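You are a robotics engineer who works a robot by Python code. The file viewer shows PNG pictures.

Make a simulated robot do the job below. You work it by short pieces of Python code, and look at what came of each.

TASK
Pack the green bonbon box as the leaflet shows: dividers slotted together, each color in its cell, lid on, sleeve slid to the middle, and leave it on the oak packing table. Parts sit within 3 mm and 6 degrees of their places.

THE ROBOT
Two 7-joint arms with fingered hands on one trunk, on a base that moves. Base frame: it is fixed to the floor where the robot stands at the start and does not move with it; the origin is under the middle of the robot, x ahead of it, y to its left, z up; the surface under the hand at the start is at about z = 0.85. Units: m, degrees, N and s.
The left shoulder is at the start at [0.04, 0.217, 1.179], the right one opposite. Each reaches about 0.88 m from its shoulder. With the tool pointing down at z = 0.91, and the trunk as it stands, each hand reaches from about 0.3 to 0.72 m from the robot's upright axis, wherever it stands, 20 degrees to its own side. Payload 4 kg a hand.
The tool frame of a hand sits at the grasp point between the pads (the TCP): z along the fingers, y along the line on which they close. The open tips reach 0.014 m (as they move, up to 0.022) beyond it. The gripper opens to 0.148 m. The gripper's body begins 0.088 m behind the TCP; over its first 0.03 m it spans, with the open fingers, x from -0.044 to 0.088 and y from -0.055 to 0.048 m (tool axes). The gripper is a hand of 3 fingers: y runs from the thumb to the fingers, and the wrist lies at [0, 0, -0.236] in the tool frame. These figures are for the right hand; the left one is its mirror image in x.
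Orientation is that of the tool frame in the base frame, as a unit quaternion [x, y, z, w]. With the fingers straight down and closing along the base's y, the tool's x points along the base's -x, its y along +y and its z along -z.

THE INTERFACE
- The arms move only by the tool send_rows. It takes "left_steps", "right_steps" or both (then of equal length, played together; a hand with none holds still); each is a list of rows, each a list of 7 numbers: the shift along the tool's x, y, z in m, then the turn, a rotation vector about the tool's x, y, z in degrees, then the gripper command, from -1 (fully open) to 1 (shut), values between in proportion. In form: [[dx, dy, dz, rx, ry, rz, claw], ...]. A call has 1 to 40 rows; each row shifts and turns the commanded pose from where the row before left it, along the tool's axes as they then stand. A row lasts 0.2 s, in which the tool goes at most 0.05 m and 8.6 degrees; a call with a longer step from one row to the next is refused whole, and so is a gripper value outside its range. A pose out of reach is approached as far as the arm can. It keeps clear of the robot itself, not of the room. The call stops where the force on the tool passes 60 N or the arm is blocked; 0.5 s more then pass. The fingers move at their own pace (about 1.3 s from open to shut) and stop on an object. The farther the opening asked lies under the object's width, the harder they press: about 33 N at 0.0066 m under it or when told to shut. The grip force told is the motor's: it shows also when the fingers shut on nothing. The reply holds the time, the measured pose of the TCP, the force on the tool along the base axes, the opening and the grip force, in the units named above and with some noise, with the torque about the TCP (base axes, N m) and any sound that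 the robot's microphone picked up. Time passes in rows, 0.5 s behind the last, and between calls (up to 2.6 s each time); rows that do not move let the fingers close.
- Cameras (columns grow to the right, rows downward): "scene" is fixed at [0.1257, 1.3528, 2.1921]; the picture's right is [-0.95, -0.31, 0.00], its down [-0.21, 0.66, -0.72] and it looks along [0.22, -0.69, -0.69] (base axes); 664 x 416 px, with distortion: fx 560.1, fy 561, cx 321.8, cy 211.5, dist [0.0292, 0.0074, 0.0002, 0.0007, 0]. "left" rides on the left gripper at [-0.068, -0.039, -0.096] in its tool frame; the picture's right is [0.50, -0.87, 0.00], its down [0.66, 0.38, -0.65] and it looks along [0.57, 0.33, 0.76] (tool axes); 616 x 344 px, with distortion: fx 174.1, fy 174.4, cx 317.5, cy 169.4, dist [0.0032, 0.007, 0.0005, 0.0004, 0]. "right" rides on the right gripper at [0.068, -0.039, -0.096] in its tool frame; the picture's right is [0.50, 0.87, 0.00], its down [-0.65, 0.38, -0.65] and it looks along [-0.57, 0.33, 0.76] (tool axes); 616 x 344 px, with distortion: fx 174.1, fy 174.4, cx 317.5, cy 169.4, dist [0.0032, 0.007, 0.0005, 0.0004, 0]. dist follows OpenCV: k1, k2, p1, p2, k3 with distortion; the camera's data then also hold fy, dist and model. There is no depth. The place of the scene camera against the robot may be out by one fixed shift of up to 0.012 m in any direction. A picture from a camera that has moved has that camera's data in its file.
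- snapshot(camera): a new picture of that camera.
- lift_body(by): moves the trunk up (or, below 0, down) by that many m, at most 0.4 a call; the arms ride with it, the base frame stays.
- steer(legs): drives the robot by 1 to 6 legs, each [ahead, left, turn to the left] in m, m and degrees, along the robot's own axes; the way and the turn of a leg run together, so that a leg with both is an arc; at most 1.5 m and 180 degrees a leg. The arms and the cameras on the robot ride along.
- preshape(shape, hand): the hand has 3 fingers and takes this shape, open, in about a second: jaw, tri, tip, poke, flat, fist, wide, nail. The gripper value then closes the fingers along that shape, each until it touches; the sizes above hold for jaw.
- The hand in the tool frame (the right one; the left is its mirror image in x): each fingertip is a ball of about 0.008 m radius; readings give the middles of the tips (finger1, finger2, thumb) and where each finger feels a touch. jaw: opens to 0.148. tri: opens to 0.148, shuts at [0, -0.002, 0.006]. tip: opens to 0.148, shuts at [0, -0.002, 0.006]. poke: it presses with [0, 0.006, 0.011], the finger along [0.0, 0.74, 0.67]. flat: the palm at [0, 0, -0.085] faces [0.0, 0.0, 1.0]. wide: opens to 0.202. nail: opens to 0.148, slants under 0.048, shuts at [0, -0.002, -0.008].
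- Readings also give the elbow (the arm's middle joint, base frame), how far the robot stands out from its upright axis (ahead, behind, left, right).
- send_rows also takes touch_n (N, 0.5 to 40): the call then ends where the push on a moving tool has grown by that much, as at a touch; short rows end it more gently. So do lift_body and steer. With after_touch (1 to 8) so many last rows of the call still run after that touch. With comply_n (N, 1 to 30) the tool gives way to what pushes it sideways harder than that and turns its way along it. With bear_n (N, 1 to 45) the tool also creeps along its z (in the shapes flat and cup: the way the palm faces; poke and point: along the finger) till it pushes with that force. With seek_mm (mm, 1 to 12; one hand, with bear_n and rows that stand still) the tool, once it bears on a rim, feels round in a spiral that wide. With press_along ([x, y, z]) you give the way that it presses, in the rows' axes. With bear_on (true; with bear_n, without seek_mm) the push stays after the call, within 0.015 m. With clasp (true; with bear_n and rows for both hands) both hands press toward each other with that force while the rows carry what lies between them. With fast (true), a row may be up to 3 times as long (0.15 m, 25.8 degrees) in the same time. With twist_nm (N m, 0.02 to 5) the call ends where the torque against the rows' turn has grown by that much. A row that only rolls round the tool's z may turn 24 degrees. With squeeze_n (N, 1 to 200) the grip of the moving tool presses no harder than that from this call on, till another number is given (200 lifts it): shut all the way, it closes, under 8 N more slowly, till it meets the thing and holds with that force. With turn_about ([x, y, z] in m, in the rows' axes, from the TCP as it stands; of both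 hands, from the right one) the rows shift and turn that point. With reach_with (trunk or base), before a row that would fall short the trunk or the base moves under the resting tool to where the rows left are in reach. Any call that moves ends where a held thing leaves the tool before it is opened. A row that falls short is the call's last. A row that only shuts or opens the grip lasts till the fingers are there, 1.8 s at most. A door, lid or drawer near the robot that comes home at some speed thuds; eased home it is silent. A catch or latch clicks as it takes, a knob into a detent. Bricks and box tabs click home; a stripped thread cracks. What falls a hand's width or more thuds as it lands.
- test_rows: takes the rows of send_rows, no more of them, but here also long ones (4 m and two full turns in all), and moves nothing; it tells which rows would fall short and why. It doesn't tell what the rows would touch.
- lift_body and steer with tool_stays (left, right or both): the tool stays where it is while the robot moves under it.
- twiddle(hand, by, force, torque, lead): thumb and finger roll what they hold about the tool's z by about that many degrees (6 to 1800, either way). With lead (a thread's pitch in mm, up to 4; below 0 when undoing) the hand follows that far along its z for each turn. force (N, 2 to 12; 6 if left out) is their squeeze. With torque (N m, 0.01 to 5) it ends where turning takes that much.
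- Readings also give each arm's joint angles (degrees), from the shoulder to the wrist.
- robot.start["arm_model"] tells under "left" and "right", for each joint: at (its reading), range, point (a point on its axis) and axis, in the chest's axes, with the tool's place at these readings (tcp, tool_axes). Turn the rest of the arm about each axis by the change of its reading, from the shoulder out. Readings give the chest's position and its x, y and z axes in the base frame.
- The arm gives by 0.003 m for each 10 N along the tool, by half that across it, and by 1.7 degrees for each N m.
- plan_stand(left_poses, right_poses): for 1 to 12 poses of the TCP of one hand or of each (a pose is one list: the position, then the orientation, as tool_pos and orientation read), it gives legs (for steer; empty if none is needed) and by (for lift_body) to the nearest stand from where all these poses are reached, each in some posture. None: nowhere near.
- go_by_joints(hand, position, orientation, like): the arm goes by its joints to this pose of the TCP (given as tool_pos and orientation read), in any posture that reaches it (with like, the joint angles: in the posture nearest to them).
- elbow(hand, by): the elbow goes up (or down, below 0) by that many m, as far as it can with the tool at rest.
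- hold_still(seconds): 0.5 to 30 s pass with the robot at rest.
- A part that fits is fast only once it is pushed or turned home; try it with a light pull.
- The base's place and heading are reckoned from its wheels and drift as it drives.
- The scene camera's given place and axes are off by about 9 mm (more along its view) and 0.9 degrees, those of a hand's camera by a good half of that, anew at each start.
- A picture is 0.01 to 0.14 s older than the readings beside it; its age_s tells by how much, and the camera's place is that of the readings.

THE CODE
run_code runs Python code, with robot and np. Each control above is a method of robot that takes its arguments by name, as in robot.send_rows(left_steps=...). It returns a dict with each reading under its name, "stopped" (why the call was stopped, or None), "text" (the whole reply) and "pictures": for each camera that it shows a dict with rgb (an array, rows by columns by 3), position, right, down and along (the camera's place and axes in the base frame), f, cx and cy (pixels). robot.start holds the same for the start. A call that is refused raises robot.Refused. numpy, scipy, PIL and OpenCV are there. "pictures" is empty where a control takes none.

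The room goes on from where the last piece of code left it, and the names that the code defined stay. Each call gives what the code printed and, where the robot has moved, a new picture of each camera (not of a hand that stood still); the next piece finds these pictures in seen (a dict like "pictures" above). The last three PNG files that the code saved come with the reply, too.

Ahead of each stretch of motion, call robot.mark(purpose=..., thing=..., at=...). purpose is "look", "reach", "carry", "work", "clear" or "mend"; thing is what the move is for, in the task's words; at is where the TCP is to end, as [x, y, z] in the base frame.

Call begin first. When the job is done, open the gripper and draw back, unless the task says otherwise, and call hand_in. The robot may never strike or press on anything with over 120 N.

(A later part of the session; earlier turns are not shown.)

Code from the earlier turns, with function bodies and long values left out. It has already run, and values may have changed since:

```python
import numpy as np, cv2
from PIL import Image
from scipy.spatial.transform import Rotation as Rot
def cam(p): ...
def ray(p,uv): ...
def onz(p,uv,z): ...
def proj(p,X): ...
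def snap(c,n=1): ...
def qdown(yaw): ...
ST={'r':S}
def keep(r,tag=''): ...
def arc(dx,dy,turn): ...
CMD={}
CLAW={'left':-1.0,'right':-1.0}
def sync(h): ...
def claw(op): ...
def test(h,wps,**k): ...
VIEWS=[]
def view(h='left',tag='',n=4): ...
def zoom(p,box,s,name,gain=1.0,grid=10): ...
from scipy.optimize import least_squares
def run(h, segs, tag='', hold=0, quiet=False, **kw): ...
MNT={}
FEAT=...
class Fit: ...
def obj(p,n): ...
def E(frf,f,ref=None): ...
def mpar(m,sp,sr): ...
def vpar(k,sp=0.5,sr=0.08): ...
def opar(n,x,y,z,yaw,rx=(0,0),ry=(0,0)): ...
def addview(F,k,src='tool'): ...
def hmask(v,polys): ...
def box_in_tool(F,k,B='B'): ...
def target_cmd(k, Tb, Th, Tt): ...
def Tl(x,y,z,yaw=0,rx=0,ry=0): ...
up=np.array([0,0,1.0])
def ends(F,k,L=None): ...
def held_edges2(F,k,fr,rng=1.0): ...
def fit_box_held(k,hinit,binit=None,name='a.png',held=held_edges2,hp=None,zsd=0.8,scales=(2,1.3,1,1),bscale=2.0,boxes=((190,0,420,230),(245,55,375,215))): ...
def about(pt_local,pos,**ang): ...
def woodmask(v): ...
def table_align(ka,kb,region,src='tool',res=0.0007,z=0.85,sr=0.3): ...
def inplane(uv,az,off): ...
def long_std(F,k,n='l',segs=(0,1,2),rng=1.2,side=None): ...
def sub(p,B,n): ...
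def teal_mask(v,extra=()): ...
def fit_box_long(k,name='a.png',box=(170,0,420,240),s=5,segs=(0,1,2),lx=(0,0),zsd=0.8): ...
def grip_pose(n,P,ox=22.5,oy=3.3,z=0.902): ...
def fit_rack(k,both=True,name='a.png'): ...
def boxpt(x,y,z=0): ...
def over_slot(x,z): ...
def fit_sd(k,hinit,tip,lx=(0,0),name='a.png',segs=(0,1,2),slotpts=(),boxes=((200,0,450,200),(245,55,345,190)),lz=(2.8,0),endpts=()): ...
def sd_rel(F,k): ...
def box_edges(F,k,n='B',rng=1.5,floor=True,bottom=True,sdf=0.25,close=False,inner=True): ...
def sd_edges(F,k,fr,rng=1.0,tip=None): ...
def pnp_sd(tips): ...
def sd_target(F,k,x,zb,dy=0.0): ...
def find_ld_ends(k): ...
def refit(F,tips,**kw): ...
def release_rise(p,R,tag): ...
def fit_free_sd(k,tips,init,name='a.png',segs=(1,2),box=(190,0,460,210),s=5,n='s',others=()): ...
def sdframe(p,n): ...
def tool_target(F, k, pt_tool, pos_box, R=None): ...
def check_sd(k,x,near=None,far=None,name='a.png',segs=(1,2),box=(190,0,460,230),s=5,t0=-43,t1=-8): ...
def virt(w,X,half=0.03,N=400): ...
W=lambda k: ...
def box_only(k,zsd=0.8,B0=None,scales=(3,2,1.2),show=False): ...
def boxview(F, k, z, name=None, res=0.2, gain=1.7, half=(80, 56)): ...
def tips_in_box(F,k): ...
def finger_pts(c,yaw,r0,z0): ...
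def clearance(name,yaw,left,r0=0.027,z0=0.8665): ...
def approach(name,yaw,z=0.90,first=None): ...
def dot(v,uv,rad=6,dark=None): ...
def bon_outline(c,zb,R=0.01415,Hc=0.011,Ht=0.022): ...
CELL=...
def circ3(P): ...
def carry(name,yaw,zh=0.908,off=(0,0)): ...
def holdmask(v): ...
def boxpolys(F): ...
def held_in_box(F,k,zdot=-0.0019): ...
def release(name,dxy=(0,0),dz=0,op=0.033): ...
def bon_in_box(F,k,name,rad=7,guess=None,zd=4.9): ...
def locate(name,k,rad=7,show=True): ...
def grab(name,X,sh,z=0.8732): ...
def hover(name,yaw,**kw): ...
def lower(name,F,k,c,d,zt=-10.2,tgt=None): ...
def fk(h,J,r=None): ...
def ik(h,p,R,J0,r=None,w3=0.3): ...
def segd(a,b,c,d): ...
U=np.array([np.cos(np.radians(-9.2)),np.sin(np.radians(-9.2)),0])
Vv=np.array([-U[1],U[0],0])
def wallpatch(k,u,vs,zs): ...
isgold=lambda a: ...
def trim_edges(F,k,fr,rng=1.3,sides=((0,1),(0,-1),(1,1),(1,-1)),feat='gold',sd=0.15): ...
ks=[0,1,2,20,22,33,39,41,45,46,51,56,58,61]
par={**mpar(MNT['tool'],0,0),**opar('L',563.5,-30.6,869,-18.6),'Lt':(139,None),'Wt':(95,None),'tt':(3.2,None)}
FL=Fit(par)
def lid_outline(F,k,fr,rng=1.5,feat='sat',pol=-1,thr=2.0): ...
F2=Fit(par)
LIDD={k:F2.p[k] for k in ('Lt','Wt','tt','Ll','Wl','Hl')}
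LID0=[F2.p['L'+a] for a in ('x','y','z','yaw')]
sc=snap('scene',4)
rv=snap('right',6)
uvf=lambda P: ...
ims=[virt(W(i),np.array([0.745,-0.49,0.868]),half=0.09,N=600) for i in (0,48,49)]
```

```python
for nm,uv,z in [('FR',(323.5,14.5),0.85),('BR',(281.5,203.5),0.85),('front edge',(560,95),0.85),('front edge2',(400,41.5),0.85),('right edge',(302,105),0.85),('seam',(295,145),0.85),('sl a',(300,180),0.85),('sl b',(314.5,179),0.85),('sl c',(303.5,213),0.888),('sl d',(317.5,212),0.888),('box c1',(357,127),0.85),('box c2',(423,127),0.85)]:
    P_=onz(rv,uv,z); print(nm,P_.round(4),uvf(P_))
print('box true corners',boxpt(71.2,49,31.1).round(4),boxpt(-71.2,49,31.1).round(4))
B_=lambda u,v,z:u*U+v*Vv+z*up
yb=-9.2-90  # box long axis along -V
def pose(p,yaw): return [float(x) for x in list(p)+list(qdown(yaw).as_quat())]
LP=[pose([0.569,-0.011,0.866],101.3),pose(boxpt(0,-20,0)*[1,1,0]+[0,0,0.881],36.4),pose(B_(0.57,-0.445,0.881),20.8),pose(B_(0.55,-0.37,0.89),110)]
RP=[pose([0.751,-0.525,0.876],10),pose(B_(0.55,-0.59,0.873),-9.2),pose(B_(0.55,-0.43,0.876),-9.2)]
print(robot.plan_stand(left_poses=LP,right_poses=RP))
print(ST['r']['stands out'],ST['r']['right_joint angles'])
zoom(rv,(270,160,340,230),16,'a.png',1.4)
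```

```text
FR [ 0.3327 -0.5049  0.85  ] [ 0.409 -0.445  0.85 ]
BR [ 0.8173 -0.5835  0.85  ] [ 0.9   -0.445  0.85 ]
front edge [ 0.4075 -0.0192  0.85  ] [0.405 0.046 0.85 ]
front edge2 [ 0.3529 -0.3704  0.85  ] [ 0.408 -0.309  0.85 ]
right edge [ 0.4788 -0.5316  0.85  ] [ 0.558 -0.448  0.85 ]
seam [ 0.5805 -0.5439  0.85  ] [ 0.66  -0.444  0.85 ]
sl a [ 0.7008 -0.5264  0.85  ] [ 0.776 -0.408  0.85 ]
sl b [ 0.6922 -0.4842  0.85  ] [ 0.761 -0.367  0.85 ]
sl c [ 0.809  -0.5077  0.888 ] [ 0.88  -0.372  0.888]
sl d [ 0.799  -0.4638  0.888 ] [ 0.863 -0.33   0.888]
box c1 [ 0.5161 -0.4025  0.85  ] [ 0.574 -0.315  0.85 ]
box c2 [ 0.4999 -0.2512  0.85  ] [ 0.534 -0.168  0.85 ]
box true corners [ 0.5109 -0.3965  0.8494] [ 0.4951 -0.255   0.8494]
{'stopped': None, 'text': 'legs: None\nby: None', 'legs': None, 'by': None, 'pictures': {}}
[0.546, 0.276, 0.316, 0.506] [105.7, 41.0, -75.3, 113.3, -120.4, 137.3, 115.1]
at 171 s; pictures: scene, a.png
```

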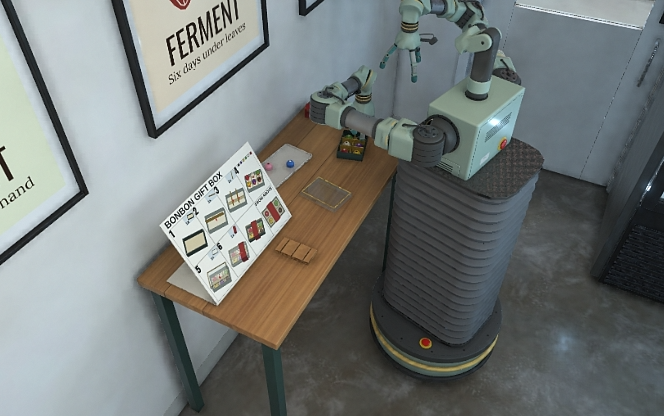

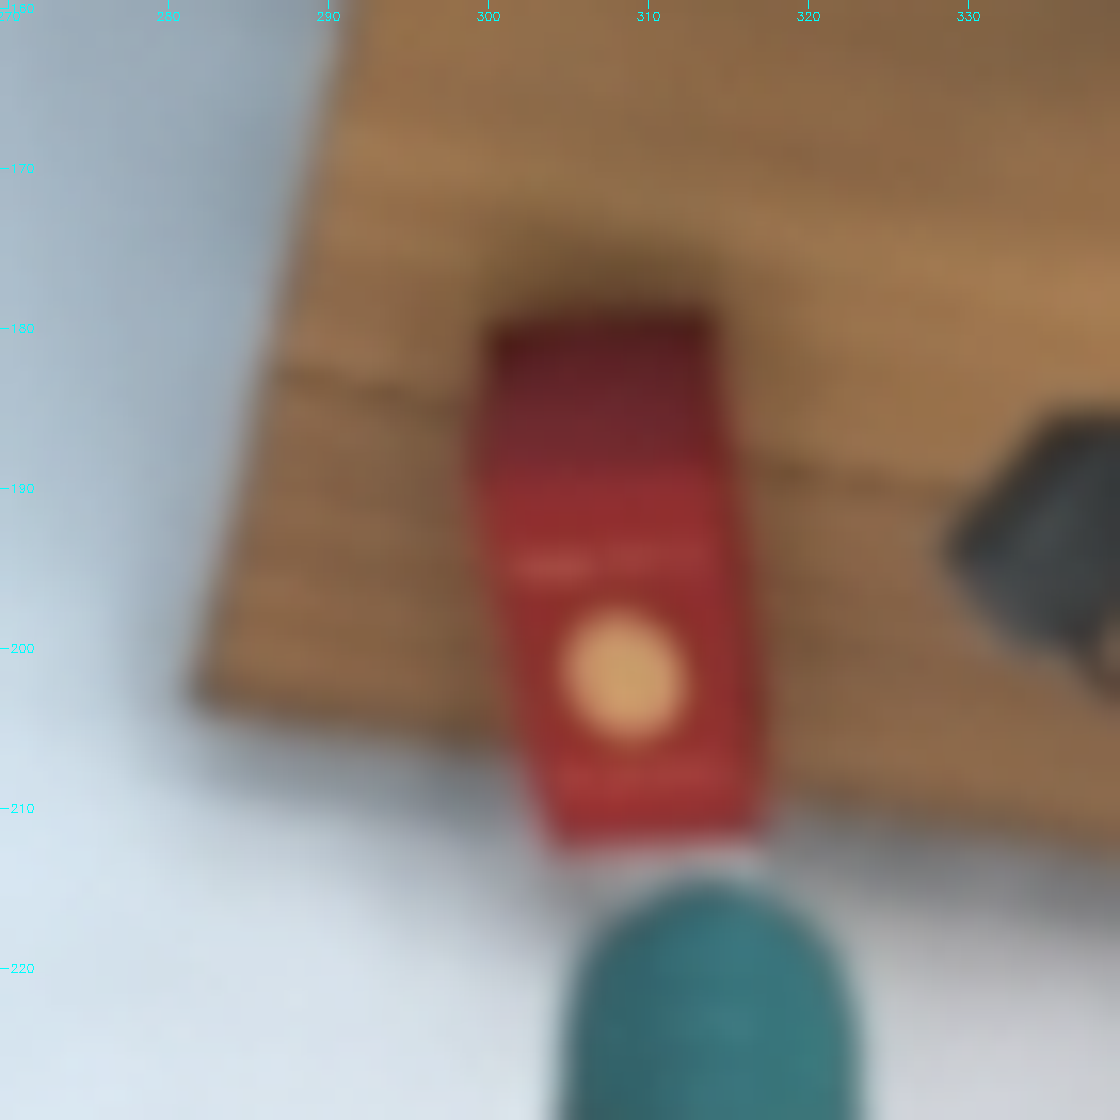

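```python
def fake(u,v,h,z=1.18):
    hd=np.radians(h-9.2); Rz=Rot.from_euler('z',hd); b=B_(u,v,0)
    return {'chest position':b+Rz.apply([0.0075,0,z]),'chest axes':Rz.as_matrix().T}
def ikb(h,p,R,J0,r,w3=0.05):
    A=robot.start['arm_model'][h]; lo,hi=np.array(A['range']).T
    def f(J):
        P_,_,Rr=fk(h,J,r); return np.r_[(P_[-1]-p)*1000,np.degrees((Rr*R.inv()).as_rotvec())*3,(J[2]-J0[2])*w3]
    best=None
    for j7 in (-120,0,120):
        J1=np.array(J0,float); J1[6]=j7; s=least_squares(f,np.clip(J1,lo+1,hi-1),bounds=(lo,hi))
        if best is None or s.cost<best.cost: best=s
    return best.x,np.abs(best.fun[:6]).max()
JL=[91,30,-100,90,-118,95,-50]; JR=[91,30,-100,90,-118,95,50]
print(robot.start['arm_model']['right'])
print(fk('right',ST['r']['right_joint angles'])[0][-1],ST['r']['right_tool_pos'],fk('left',ST['r']['left_joint angles'])[0][-1],ST['r']['left_tool_pos'])
SLC=np.array([0.750,-0.4955,0.876]); 
Lp=[('lid',np.array([0.569,-0.011,0.866]),101.3),('box',boxpt(0,-20,0),36.4),('edge',B_(0.57,-0.42,0.881),20.8),('hold',B_(0.55,-0.35,0.89),110)]
Rp=[('sleeve',SLC+qdown(10.2).apply([0,-0.036,0]),10.2),('thread',B_(0.55,-0.56,0.873),-9.2),('end',B_(0.55,-0.40,0.876),-9.2)]
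for st in [(0.152,-0.23,5),(0.155,-0.20,0),(0.15,-0.20,5),(0.15,-0.17,5)]:
    r_=fake(*st); print('stand',st)
    for nm,p,y in Lp: J,e=ikb('left',p,qdown(y),JL,r_); print('  L',nm,J.round(0),'%.1f'%e,fk('left',J,r_)[0][3].round(2))
    for nm,p,y in Rp: J,e=ikb('right',p,qdown(y),JR,r_); print('  R',nm,J.round(0),'%.1f'%e,fk('right',J,r_)[0][3].round(2))
for i in range(4): print(i,robot.plan_stand(left_poses=[LP[i]])['text'].replace('\n',' '))
for i in range(3): print(i,robot.plan_stand(right_poses=[RP[i]])['text'].replace('\n',' '))
```

```text
{'at': [105.82, 41.01, -75.46, 113.24, -120.31, 137.08, 115.26], 'range': [[-66.0, 170.0], [-23.0, 147.0], [-147.0, 147.0], [2.0, 144.0], [-164.0, 164.0], [-164.0, 164.0], [-172.0, 172.0]], 'point': [[0.0348, -0.1463, 0.001], [0.0348, -0.2165, 0.001], [0.1143, -0.2884, 0.0239], [0.3159, -0.4342, 0.0898], [0.3611, -0.361, 0.1273], [0.4009, -0.1853, 0.1841], [0.4013, -0.1853, 0.1291]], 'axis': [[0.0, -1.0, 0.0001], [0.2769, -0.0001, -0.9609], [0.7251, -0.6562, 0.2089], [-0.4263, -0.1894, 0.8845], [0.2108, 0.9301, 0.3008], [-0.3659, 0.7832, -0.5027], [0.0075, 0.0003, -1.0]], 'slides': [False, False, False, False, False, False, False], 'tcp': [0.4027, -0.1852, -0.0516], 'tool_axes': [[-1.0, -0.0002, -0.0075], [-0.0002, 1.0, 0.0003], [0.0075, 0.0003, -1.0]]}
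[ 0.41061305 -0.5025119   1.12327214] [0.4169, -0.5056, 1.1216] [ 0.52882823 -0.36524663  0.89818945] [0.5328, -0.3672, 0.8963]
stand (0.152, -0.23, 5)
  L lid [  86.   54. -100.  114. -126.   94.   48.] 0.0 [0.43 0.22 1.16]
  L box [  88.    8. -100.   92. -121.   96.    7.] 0.0 [ 0.54 -0.05  1.17]
  L edge [  87.  -23. -100.   67. -118.   97.   -5.] 0.0 [ 0.48 -0.23  1.16]
  L hold [  89.  -11. -100.   88. -119.   96.   94.] 0.0 [ 0.52 -0.16  1.17]
  R sleeve [  86.   19. -100.   41. -113.   96.   69.] 0.0 [ 0.49 -0.59  1.16]
  R thread [  86.   73. -100.  124. -127.   95.  118.] 0.0 [ 0.25 -0.82  1.17]
  R end [  86.   48. -100.  128. -130.   98.  146.] 0.0 [ 0.38 -0.74  1.16]
stand (0.155, -0.2, 0)
  L lid [  85.   58. -100.  120. -128.   95.   55.] 0.0 [0.46 0.24 1.16]
  L box [  88.    9. -100.   94. -121.   96.   12.] 0.0 [ 0.56 -0.04  1.17]
  L edge [  87.  -22. -100.   65. -118.   97.   -3.] 0.0 [ 0.49 -0.23  1.16]
  L hold [  89.  -10. -100.   87. -119.   96.   97.] 0.0 [ 0.53 -0.16  1.17]
  R sleeve [  86.   11. -100.   29. -112.   98.   58.] 0.0 [ 0.48 -0.54  1.15]
  R thread [  86.   70. -100.  119. -126.   94.  111.] 0.0 [ 0.23 -0.8   1.17]
  R end [  86.   47. -100.  125. -129.   97.  139.] 0.0 [ 0.36 -0.73  1.16]
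stand (0.15, -0.2, 5)
  L lid [  86.   50. -100.  115. -127.   95.   53.] 0.0 [0.45 0.23 1.16]
  L box [  88.    3. -100.   88. -120.   96.    7.] 0.0 [ 0.54 -0.05  1.17]
  L edge [  79.  -23.  -90.   66. -133.  104.   -8.] 11.9 [ 0.48 -0.2   1.12]
  L hold [  89.  -15. -100.   81. -118.   96.   92.] 0.0 [ 0.51 -0.16  1.17]
  R sleeve [  86.   22. -100.   41. -113.   96.   65.] 0.0 [ 0.48 -0.57  1.16]
  R thread [  86.   77. -100.  121. -126.   94.  112.] 0.0 [ 0.23 -0.8   1.17]
  R end [  86.   53. -100.  128. -130.   97.  141.] 0.0 [ 0.36 -0.73  1.16]
stand (0.15, -0.17, 5)
  L lid [  86.   46. -100.  116. -127.   95.   57.] 0.0 [0.47 0.24 1.16]
  L box [  88.   -2. -100.   84. -120.   96.    7.] 0.0 [ 0.54 -0.04  1.17]
  L edge [  79.  -23.  -90.   67. -132.   98.   -5.] 25.8 [ 0.48 -0.17  1.12]
  L hold [  89.  -20. -100.   74. -117.   96.   89.] 0.0 [ 0.5  -0.16  1.17]
  R sleeve [  86.   24. -100.   41. -112.   96.   63.] 0.0 [ 0.48 -0.56  1.16]
  R thread [  86.   80. -100.  118. -125.   93.  106.] 0.0 [ 0.21 -0.77  1.17]
  R end [  86.   58. -100.  128. -129.   97.  136.] 0.0 [ 0.34 -0.72  1.16]
0 legs: [] by: 0.0
1 legs: [] by: 0.0
2 legs: [[0.0, -0.15, 0.0]] by: 0.0
3 legs: [[0.0, -0.075, 0.0]] by: 0.0
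0 legs: [[0.075, 0.075, 0.0], [0.0, 0.0, 30.0]] by: -0.2
1 legs: [] by: 0.0
2 legs: [] by: 0.0
at 171 s; pictures: scene
```

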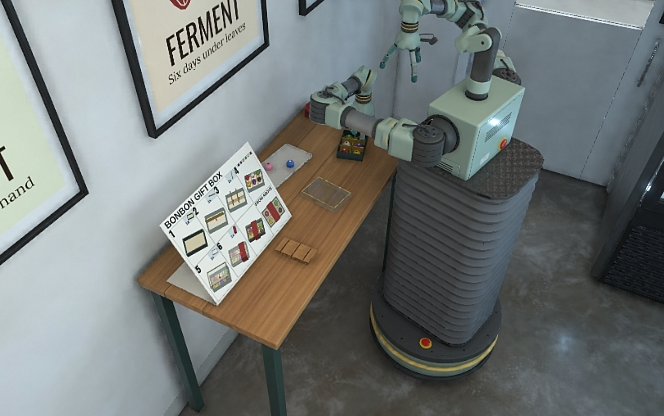

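```python
st=(0.150,-0.24,4); r_=fake(*st)
Lp[2]=('edge',B_(0.56,-0.405,0.881),20.8); Lp[3]=('hold',B_(0.54,-0.335,0.89),110)
for nm,p,y in Lp: J,e=ikb('left',p,qdown(y),JL,r_); print('  L',nm,J.round(0),'%.1f'%e)
for nm,p,y in Rp: J,e=ikb('right',p,qdown(y),JR,r_); print('  R',nm,J.round(0),'%.1f'%e)
x0,y0,h0=ST['r']['robot x, y, heading']; tgt=B_(st[0],st[1],0); d=Rot.from_euler('z',-h0,degrees=True).apply(tgt-[x0,y0,0]); turn=st[2]-9.2-h0
leg=arc(d[0],d[1],turn); print(x0,y0,h0,tgt,d,leg)
# sweep of the trunk's front corners along the arc
for f in np.linspace(0,1,5):
    th=np.radians(turn*f); A=np.array([[np.sin(th),-(1-np.cos(th))],[1-np.cos(th),np.sin(th)]])/np.radians(turn); c=np.r_[A@np.array(leg[:2]),0]
    c=np.array([x0,y0,0])+Rot.from_euler('z',h0,degrees=True).apply(c); Rh=Rot.from_euler('z',h0+turn*f,degrees=True)
    print(f,uvf(c),[round(float((c+Rh.apply([0.22,s*0.145,0]))@U),3) for s in (1,-1)])
p,R=CMD['left']
robot.mark(purpose='clear',thing='dark bonbon',at=[float(p[0]),float(p[1]),0.935])
r=run('left',[([(p+0.012*up,R,None)],dict(n=1)),([(p+np.array([0.002,0.012,0.038]),R,claw(0.06))],dict(n=2,ease=False))],'rise from box')
v=view('left','box full',6); v['mask']=holdmask(v)
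zoom(v,(0,0,616,344),3,'a.png',1.6,grid=20)
```

```text
L lid [  86.   57. -100.  114. -126.   94.   46.] 0.0
  L box [  88.   10. -100.   94. -121.   96.    7.] 0.0
  L edge [  88.  -17. -100.   76. -119.   96.   -0.] 0.0
  L hold [  89.   -5. -100.   95. -120.   96.   97.] 0.0
  R sleeve [  86.   15. -100.   37. -113.   97.   67.] 0.0
  R thread [  86.   70. -100.  123. -127.   95.  120.] 0.0
  R end [  86.   45. -100.  126. -129.   98.  146.] 0.0
0.111 -0.1698 -23.8 [ 0.10969895 -0.26089488  0.        ] [ 0.03557051 -0.08387317  0.        ] [0.02164364637912412, -0.08890894110110949, 18.6]
0.0 [ 0.137 -0.15   0.   ] [0.386, 0.313]
0.25 [ 0.137 -0.173  0.   ] [0.379, 0.329]
0.5 [ 0.14  -0.195  0.   ] [0.372, 0.345]
0.75 [ 0.144 -0.218  0.   ] [0.366, 0.362]
1.0 [ 0.15 -0.24  0.  ] [0.359, 0.38]
rise from box rows 3 stopped None pos [ 0.5346 -0.355   0.9352] yaw -38.54 err mm [-1.8  0.2  1. ] eang [-0.11  0.04  0.06]
   F [-0.2, -0.5, -0.2] M [0.01, 0.02, 0.0] open 0.0583 grip 0.1 J [92.8, 13.7, -95.1, 99.2, -120.2, 102.5, -51.4]
   tips [[-0.0316, 0.0192, 0.0074], [0.0339, 0.0192, 0.0062], [-0.0001, -0.0386, 0.0066]]
at 172 s; pictures: scene, left, a.png
```

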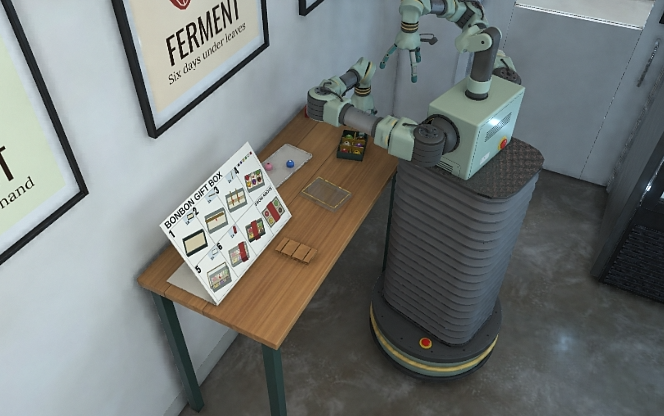

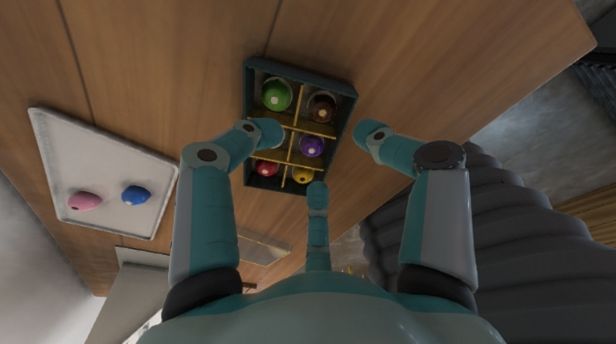

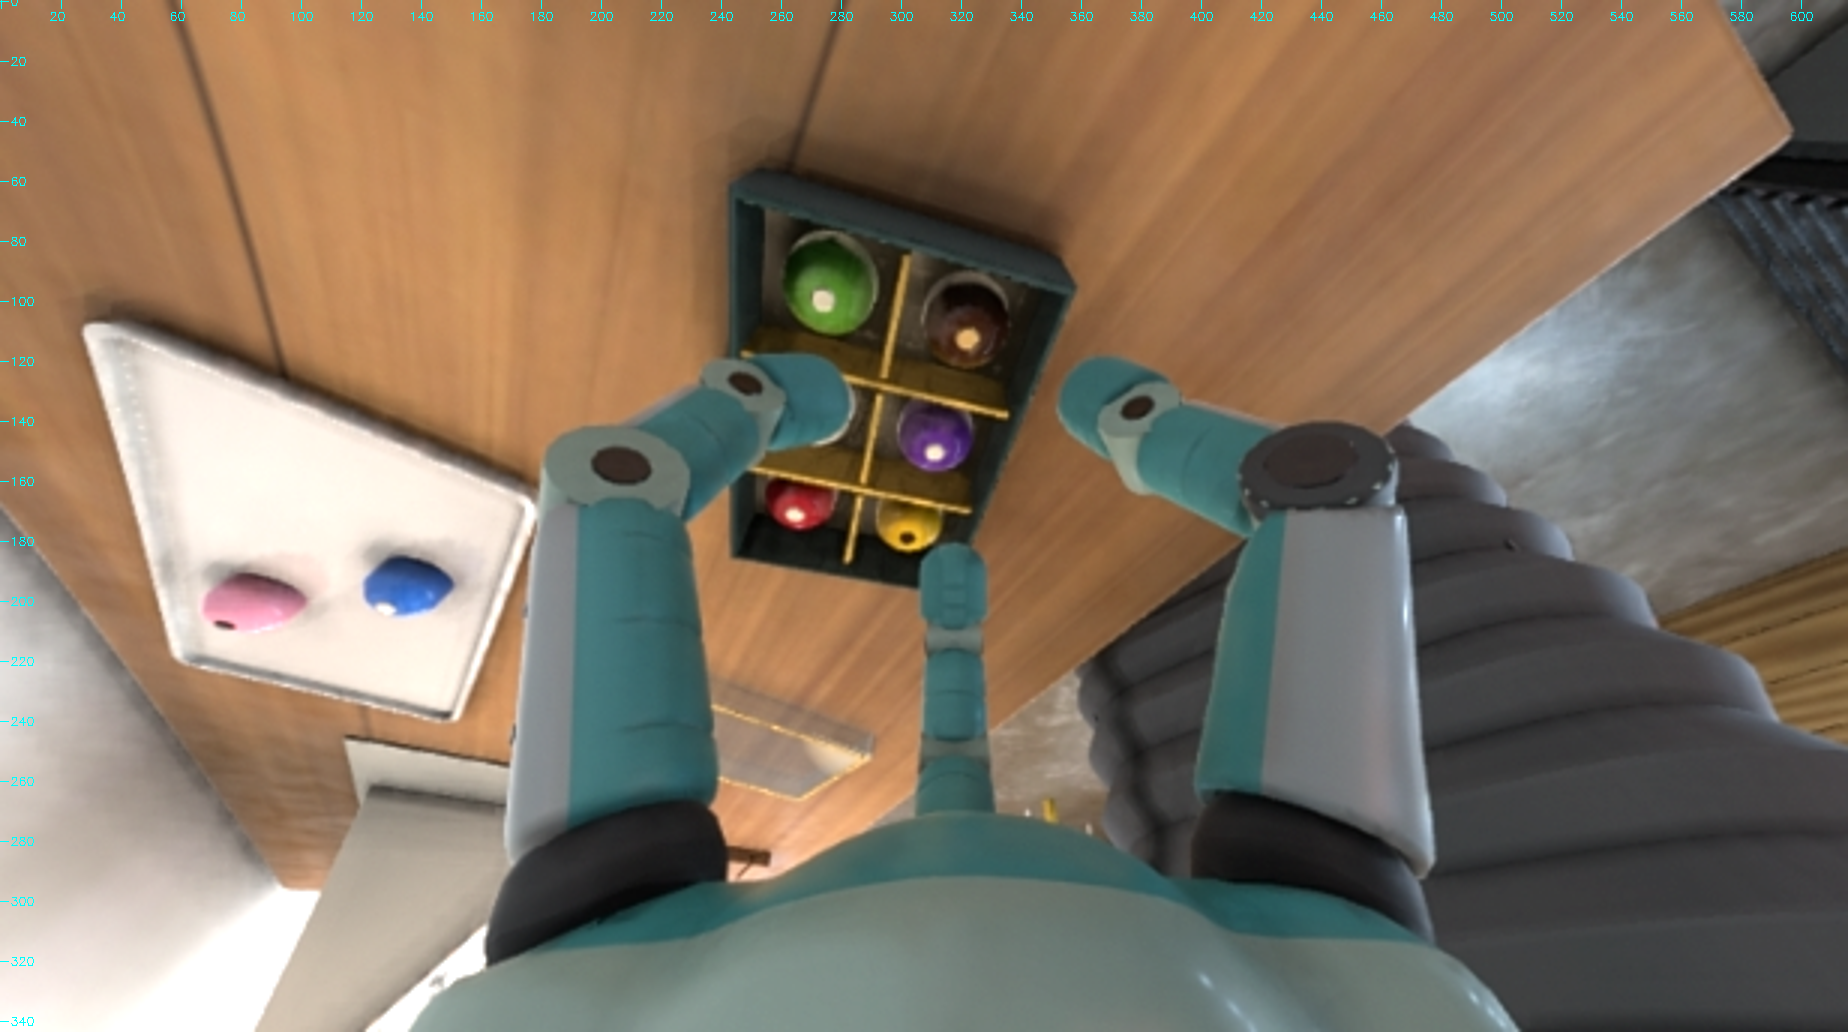

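```python
k=len(VIEWS)-1; w=W(k)
for uv in [(596.6,44),(572,0.5),(480,132),(340,236)]: P_=onz(w,uv,0.8495); print(uv,P_.round(4),uvf(P_))
robot.mark(purpose='reach',thing='lid',at=[0.569,-0.011,0.866])
r=keep(robot.steer(legs=[leg]),'steer 2'); print(r['text'])
sync('left'); sync('right')
v=view('left','after steer 2',6); v['mask']=holdmask(v); kA=len(VIEWS)-1
vr=view('right','right after steer 2',8); kR0=len(VIEWS)-1
zoom(v,(0,0,616,344),3,'a.png',1.6,grid=20)
```

```text
(596.6, 44) [ 0.3323 -0.4982  0.8495] [ 0.408 -0.439  0.85 ]
(572, 0.5) [ 0.3856 -0.5068  0.8495] [ 0.462 -0.439  0.85 ]
(480, 132) [ 0.3424 -0.4055  0.8495] [ 0.403 -0.346  0.85 ]
(340, 236) [ 0.3902 -0.1221  0.8495] [ 0.405 -0.058  0.85 ]
t: 173.4
left_tool_pos: [0.5683, -0.3057, 0.9344]
left_orientation: [0.177, 0.984, -0.002, 0.001]
left_wrist_force: [-0.6, -0.4, -0.5]
left_moment: [0.01, 0.01, 0.0]
left_opening: 0.0586
left_gripper_force: 0.1
left_shape: jaw
left_fingertips: [[-0.0333, 0.0192, 0.0072], [0.0339, 0.0192, 0.0062], [-0.0001, -0.0386, 0.0066]]
left_joint angles: [92.8, 13.8, -95.1, 99.3, -120.2, 102.6, -51.3]
left_elbow: [0.538, -0.0271, 1.1968]
right_tool_pos: [0.503, -0.4853, 1.1227]
right_orientation: [0.048, 0.999, 0.0, 0.0]
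right_wrist_force: [0.0, 0.3, 0.9]
right_moment: [-0.01, 0.01, 0.02]
right_opening: 0.148
right_gripper_force: 0.0
right_shape: jaw
right_fingertips: [[0.0712, 0.0414, 0.0066], [-0.0713, 0.0409, 0.0053], [0.0002, -0.0815, 0.0065]]
right_joint angles: [105.6, 41.0, -75.2, 113.5, -120.5, 137.2, 115.4]
right_elbow: [0.3904, -0.7253, 1.2669]
trunk travel left (down, up): [-0.351, 0.155]
robot x, y, heading: [0.112, -0.263, -5.7]
stands out: [0.541, 0.276, 0.33, 0.504]
chest position: [0.1168, -0.2631, 1.1801]
chest axes: [[0.9952, -0.0975, -0.004], [0.0975, 0.9952, 0.0], [0.004, -0.0004, 1.0]]
at 173 s; pictures: scene, right, left, a.png
```

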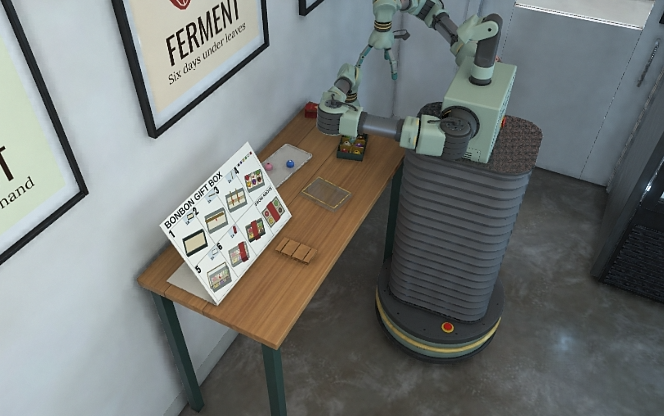

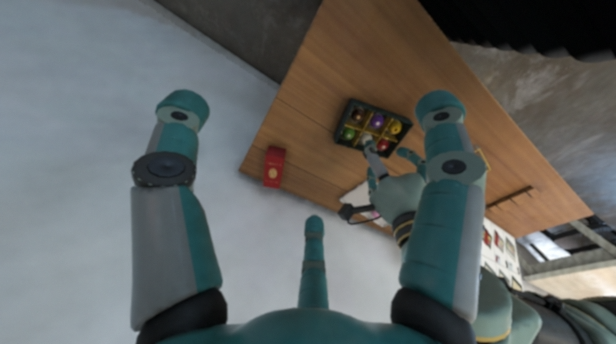

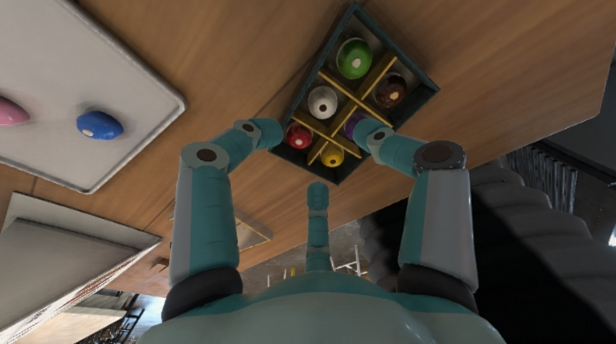

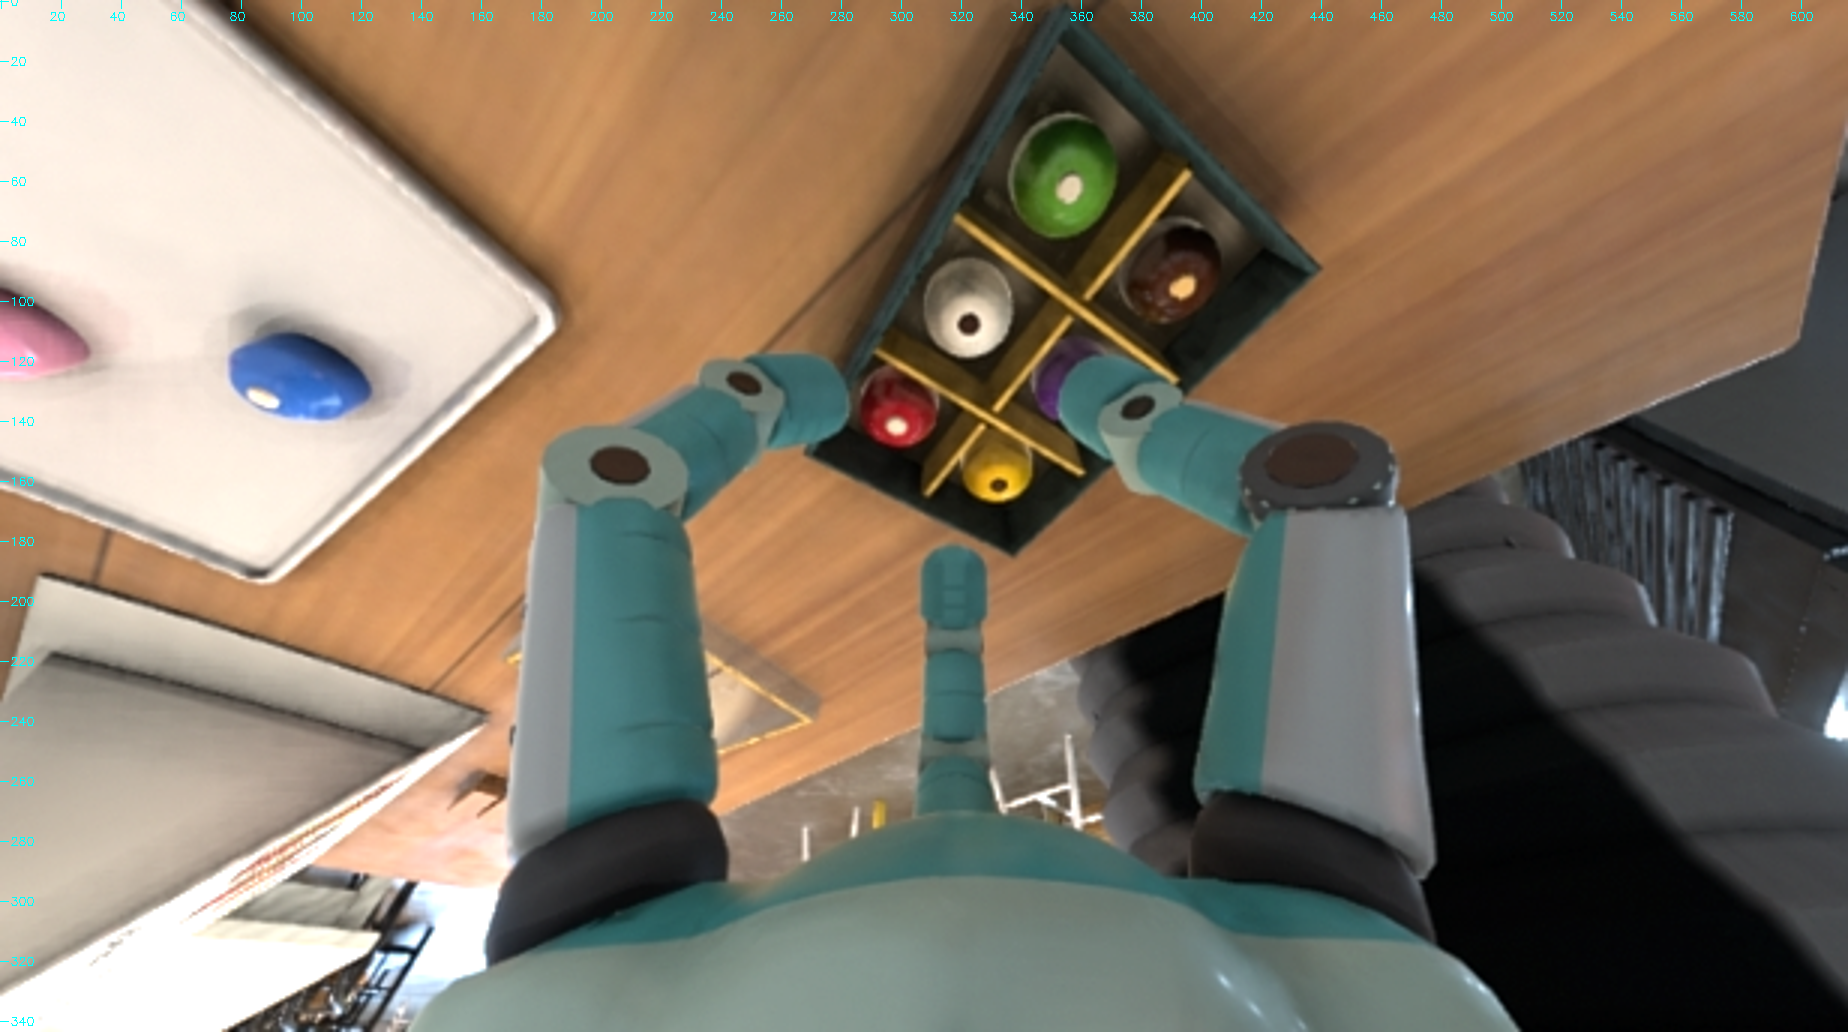

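```python
OPEN58=[np.array([(132,344),(160,298),(166,270),(176,168),(178,148),(195,138),(212,137),(232,118),(250,114),(275,115),(286,128),(284,145),(262,153),(238,175),(240,265),(246,290),(300,270),(303,182),(332,180),(334,268),(392,285),(396,260),(410,180),(374,166),(350,142),(350,122),(368,115),(396,127),(425,140),(450,138),(468,150),(472,170),(482,290),(505,344)])]
for kk in (kA-1,kA): VIEWS[kk]['mask']=hmask(VIEWS[kk],OPEN58)
Fa=box_only(kA,show=True,scales=(5,3,2,1.2)); Fb=box_only(kA-1,show=True)
OLDB=np.array([552.1,-320.4,880.4,96.38]); NEWB=np.array([Fa.p['B'+a] for a in ('x','y','z','yaw')])
dyaw=NEWB[3]-OLDB[3]; print('shift',NEWB-OLDB)
def old2new(P): P=np.array(P,float); return Rot.from_euler('z',dyaw,degrees=True).apply(P-np.r_[OLDB[:2]*1e-3,0])+np.r_[NEWB[:2]*1e-3,0]
print('corner old->new',old2new([0.3323,-0.4982,0.8495]),'seen',onz(Fa.views[kA][1](Fa.p),(599,113.5),0.8495))
FB={kA:Fa,kA-1:Fb}
for kk in (60,55,66,50): FB[kk]=box_only(kk)
obs={n:[] for n in CELL}
vis={kA:['red','white','green','yellow','brown'],kA-1:['red','green','yellow','purple','brown'],60:['red','white','green','yellow','purple'],55:['green','purple'],66:['brown'],50:['green']}
for kk,names in vis.items():
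    F_=FB[kk]; w=F_.views[kk][1](F_.p); o,Rb=obj(F_.p,'B')
    for n in names:
        X0=o+Rb@(np.r_[CELL[n],4.9]*1e-3); D=((X0-cam(w)[0])@cam(w)[1][2]); rad=max(4,int(round(0.0035*174/D*1.6)))
        uv,_=dot(VIEWS[kk],proj(w,X0)[0],rad=rad); c_,d_=ray(w,uv); obs[n].append((Rb.T@(c_-o)*1000,Rb.T@d_[0],kk))
def f(x):
    out=[]
    for i,n in enumerate(CELL):
        for c_,d_,kk in obs[n]: out+=list((c_+d_*(x[-1]-c_[2])/d_[2])[:2]-x[2*i:2*i+2])
    return np.array(out)
s=least_squares(f,np.r_[np.ravel(list(CELL.values())),4.9],loss='soft_l1',f_scale=0.4); print('dot depth',s.x[-1].round(2),'rms',np.std(s.fun).round(2))
DOTS={n:np.r_[s.x[2*i:2*i+2],s.x[-1]] for i,n in enumerate(CELL)}
for n in CELL: print(n,DOTS[n].round(1),(DOTS[n][:2]-CELL[n]).round(1))
LASTB=[float(x) for x in NEWB]
im=boxview(Fa,kA,2.9,'a.png',res=0.125)
```

```text
cost 7.9 Bx=550.59(0.47)  By=-324.07(0.54)  Bz=879.15(0.33)  Byaw=95.88(0.11)
cost 12.6 Bx=552.84(0.43)  By=-319.93(0.40)  Bz=880.94(0.35)  Byaw=96.22(0.11)
shift [-1.51065337 -3.67062639 -1.25141885 -0.49936234]
corner old->new [ 0.3292481  -0.49994823  0.8495    ] seen [ 0.33006496 -0.49934041  0.8495    ]
dot depth 6.04 rms 0.21
red [-45.5 -25.    6. ] [ 0.7 -1.4]
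white [ -0.  -24.4   6. ] [-0.  -0.8]
green [ 45.7 -22.8   6. ] [-0.5  0.8]
yellow [-46.9  23.    6. ] [-0.7 -0.6]
purple [-0.1 23.7  6. ] [-0.1  0.1]
brown [45.7 23.2  6. ] [-0.5 -0.4]
at 173 s; pictures: a.png
```

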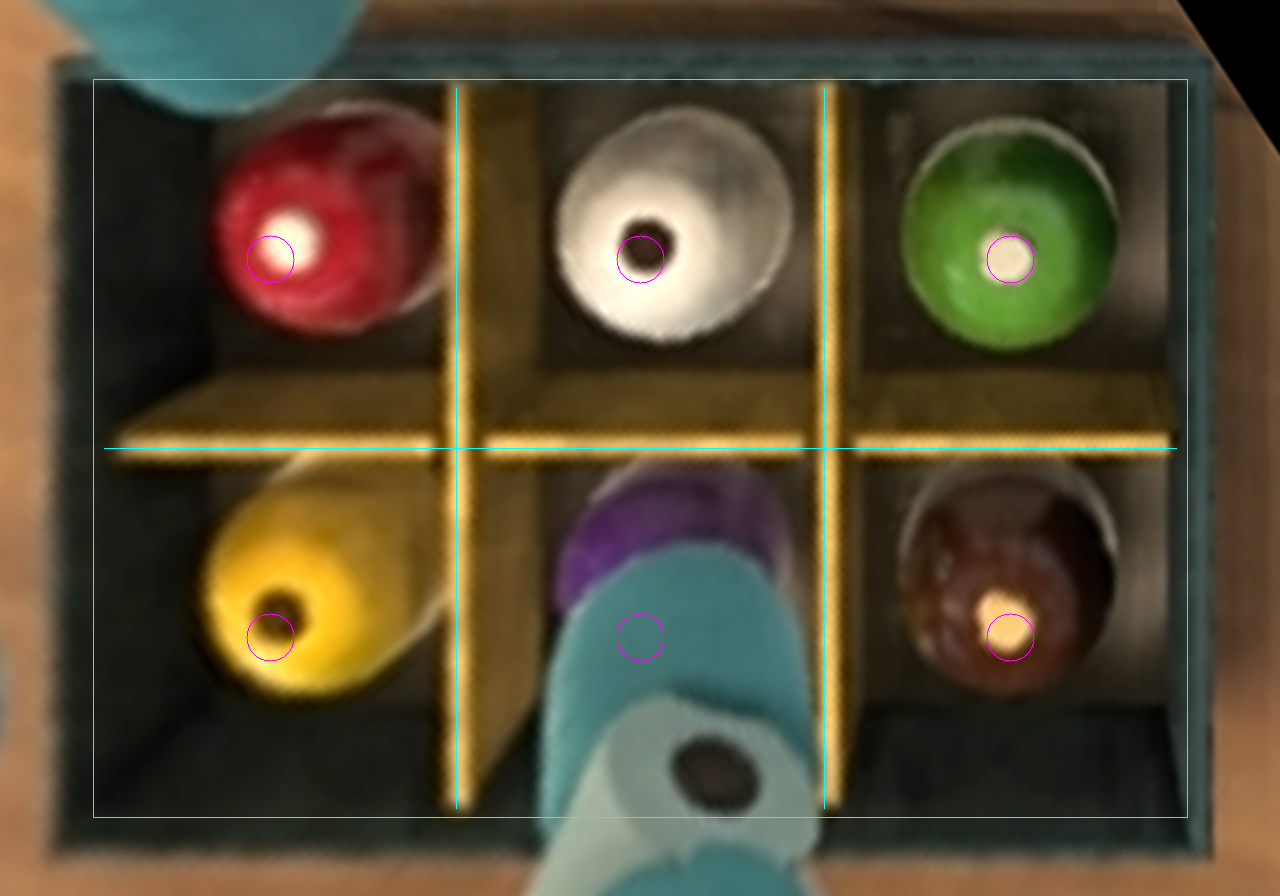

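```python
LIDC=old2new(np.array(LID0[:3])*1e-3); LIDY=LID0[3]+dyaw; print(LIDC,LIDY)
psi=LIDY+120; Rq=qdown(psi); es=Rq.apply([np.cos(np.radians(30)),np.sin(np.radians(30)),0]); print(es)
q=LIDC-0.0195*es; q[2]=0.897
p,R=CMD['left']
Rm=lambda f:R*Rot.from_rotvec((R.inv()*Rq).as_rotvec()*f)
wps=[(p+(q-p)*[0.5,0.5,0.1],Rm(0.5),claw(0.11)),(q+np.array([0,-0.02,0.012]),Rm(0.94),-1.0),(q,Rq,-1.0)]
print(test('left',wps,step=0.04,rstep=8.2))
robot.mark(purpose='reach',thing='lid',at=[float(q[0]),float(q[1]),0.866])
r=run('left',[(wps,dict(step=0.04,rstep=8.2))],'above lid')
r=keep(robot.preshape(shape='wide',hand='left'),'wide'); print(r['text'][:900])
CLAW['left']=-1.0
v=view('left','above lid',6); k=len(VIEWS)-1
zoom(v,(0,0,616,344),3,'a.png',1.4,grid=20)
```

```text
[ 0.56400794 -0.03410093  0.86800449] -19.208569661415694
[-0.32900789 -0.94432717  0.        ]
every row is in reach
left fingertips at the last pose, as now bent (base frame): [[0.546, 0.011, 0.891], [0.558, -0.054, 0.892], [0.608, -0.01, 0.892]]
above lid rows 16 stopped None pos [ 0.5719 -0.018   0.8994] yaw 101.03 err mm [ 1.5 -2.3  2.4] eang [-0.16 -0.02  0.24]
   F [-0.7, -0.3, 0.0] M [0.01, -0.03, 0.0] open 0.148 grip 0.0 J [77.4, 57.3, -81.0, 116.4, -133.2, 111.4, 38.8]
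   tips [[-0.0712, 0.0405, 0.006], [0.0716, 0.0407, 0.0068], [-0.0004, -0.0814, 0.0054]]
t: 178.5
left_tool_pos: [0.5719, -0.018, 0.8995]
left_orientation: [0.772, -0.636, 0.001, 0.001]
left_wrist_force: [-0.3, -0.3, 0.3]
left_moment: [0.03, -0.01, 0.02]
left_opening: 0.2007
left_gripper_force: 0.0
left_shape: wide
left_fingertips: [[-0.0948, 0.055, -0.0109], [0.0932, 0.0539, -0.0103], [0.0001, -0.1093, -0.0142]]
left_joint angles: [77.4, 57.3, -81.0, 116.4, -133.2, 111.4, 38.8]
left_elbow: [0.4198, 0.2154, 1.1348]
right_tool_pos: [0.5039, -0.4863, 1.1217]
right_orientation: [0.049, 0.999, 0.0, -0.001]
right_wrist_force: [-0.1, -0.1, -0.4]
right_moment: [0.03, 0.03, 0.0]
right_opening: 0.148
right_gripper_force: 0.0
right_shape: jaw
right_fingertips: [[0.0712, 0.0414, 0.0066], [-0.0713, 0.0409, 0.0053], [0.0002, -0.0815, 0.0065]]
right_joint angles: [106.0, 40.9, -75.4, 113.0, -120.4, 137.5, 114.9]
right_elbow: [0.3894, -0.7228, 1.2645]
trunk travel left (down, up): [-0.351,
at 178 s; pictures: scene, left, a.png
```

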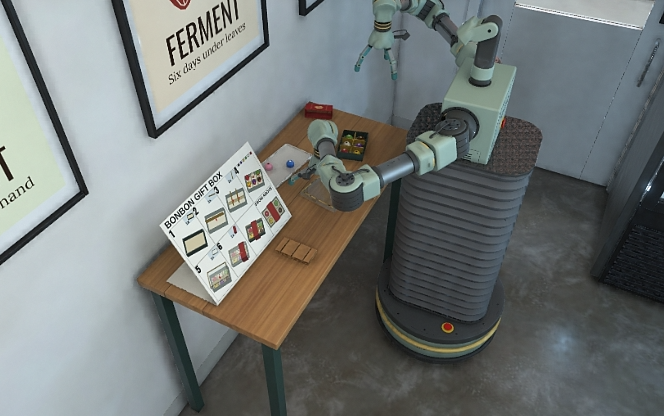

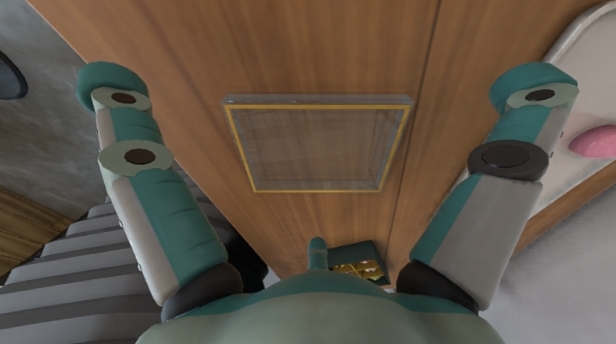

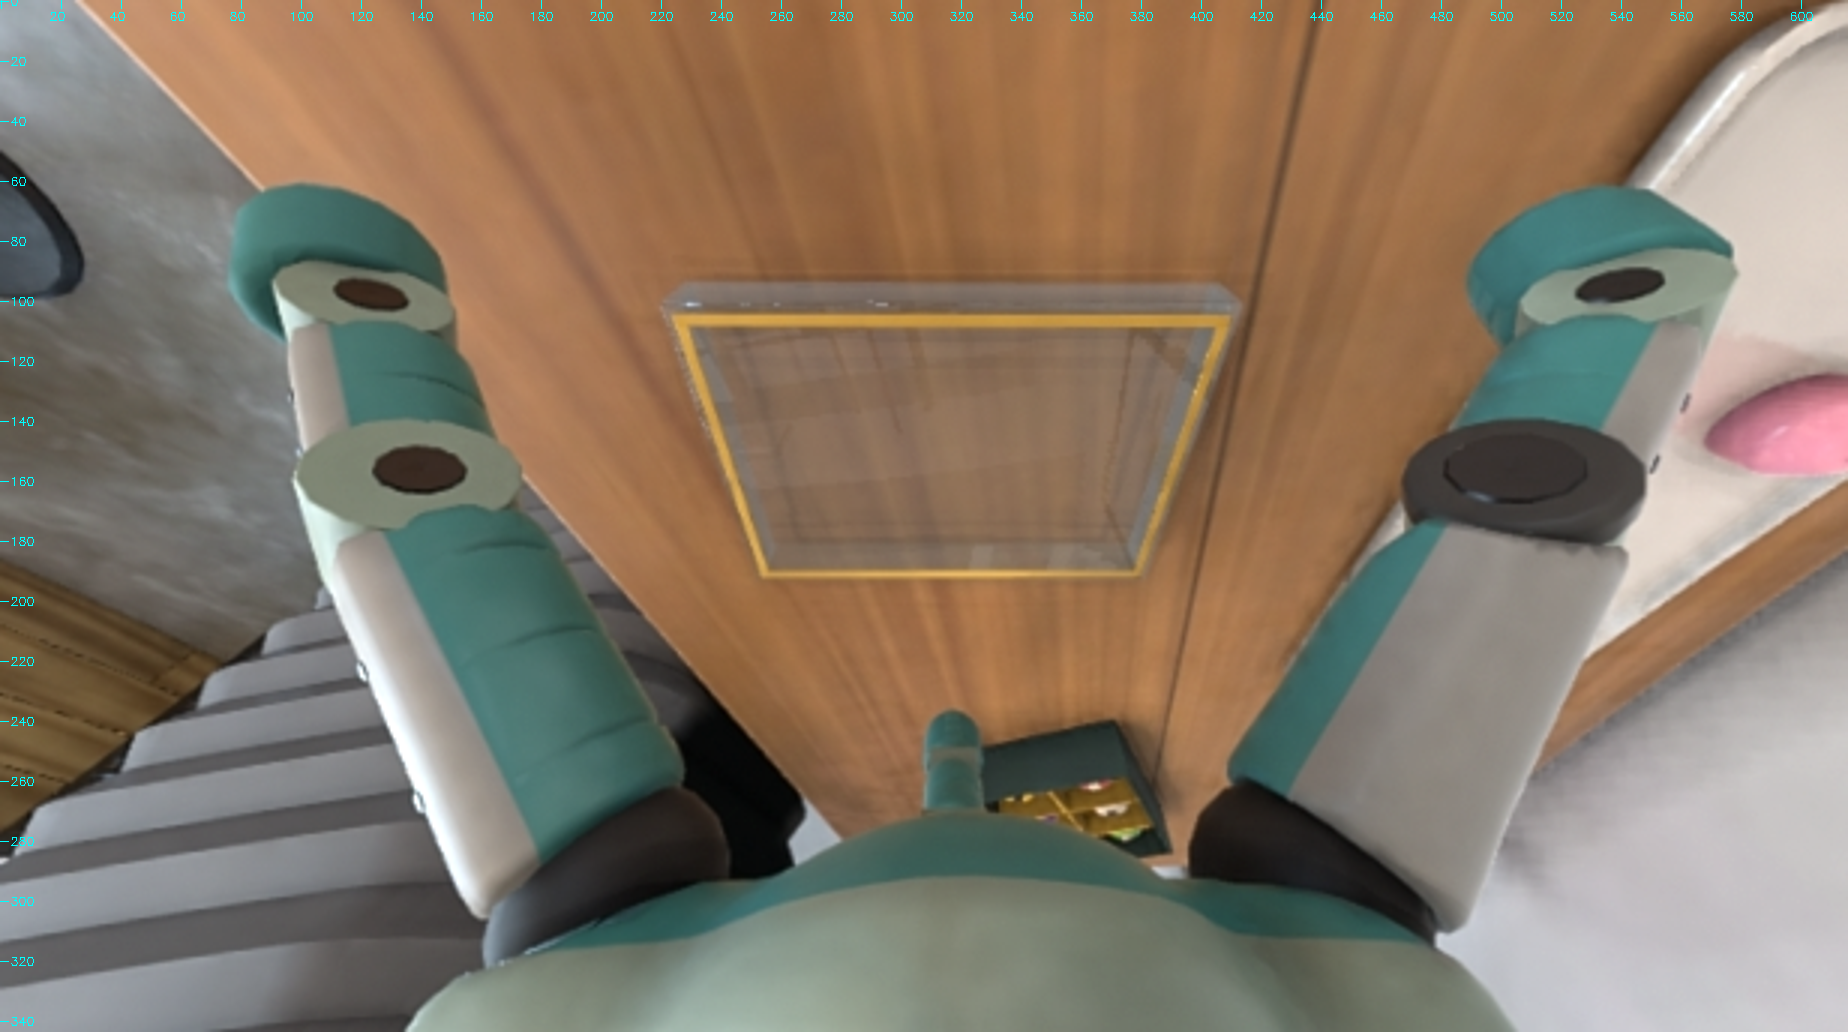

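```python
def lid_only(k,L0,zsd=0.8,free=False,tilt=0,show=True,scales=(4,2,1.2,1)):
    par={**mpar(MNT['tool'],0,0),**opar('L',L0[0],L0[1],(L0[2],zsd),L0[3],(0,tilt),(0,tilt)),**{a:(y,0.3 if free else 0) for a,y in LIDD.items()},**vpar(k,0,0)}
    par['tt']=(3.3,0.3); par['v%sa'%k]=(0,0.15); par['v%sb'%k]=(0,0.15)
    F=Fit(par); addview(F,k); trim_edges(F,k,lambda p:obj(p,'L')); F.solve(scales=scales[:2],show=False)
    G=Fit(par); G.p.update(F.p); addview(G,k); trim_edges(G,k,lambda p:obj(p,'L')); lid_outline(G,k,lambda p:obj(p,'L'),rng=1.0)
    G.solve(scales=scales[2:],show=show); return G
VIEWS[k]['mask']=None
F=lid_only(k,[LIDC[0]*1000,LIDC[1]*1000,868,LIDY],free=True)
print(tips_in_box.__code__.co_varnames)
TLt=box_in_tool(F,k,'L'); print('tool origin in lid frame',(np.linalg.inv(TLt)[:3,3]*1000).round(1),'axes',np.degrees(Rot.from_matrix(TLt[:3,:3]).as_rotvec()).round(2))
print(((np.c_[VIEWS[k]['tips'],np.ones(3)]@np.linalg.inv(TLt).T)[:,:3]*1000).round(1))
F.draw(k,(210,85,425,205),8,'a.png'); kL=k; FLk=F
```

```text
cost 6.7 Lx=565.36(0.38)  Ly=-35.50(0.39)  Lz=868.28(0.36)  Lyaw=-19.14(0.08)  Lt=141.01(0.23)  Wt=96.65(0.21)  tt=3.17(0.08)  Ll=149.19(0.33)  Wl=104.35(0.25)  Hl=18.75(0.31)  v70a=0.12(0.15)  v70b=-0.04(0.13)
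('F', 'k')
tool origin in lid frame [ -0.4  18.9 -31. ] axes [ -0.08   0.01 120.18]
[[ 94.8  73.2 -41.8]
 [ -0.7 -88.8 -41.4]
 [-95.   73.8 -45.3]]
at 178 s; pictures: a.png
```

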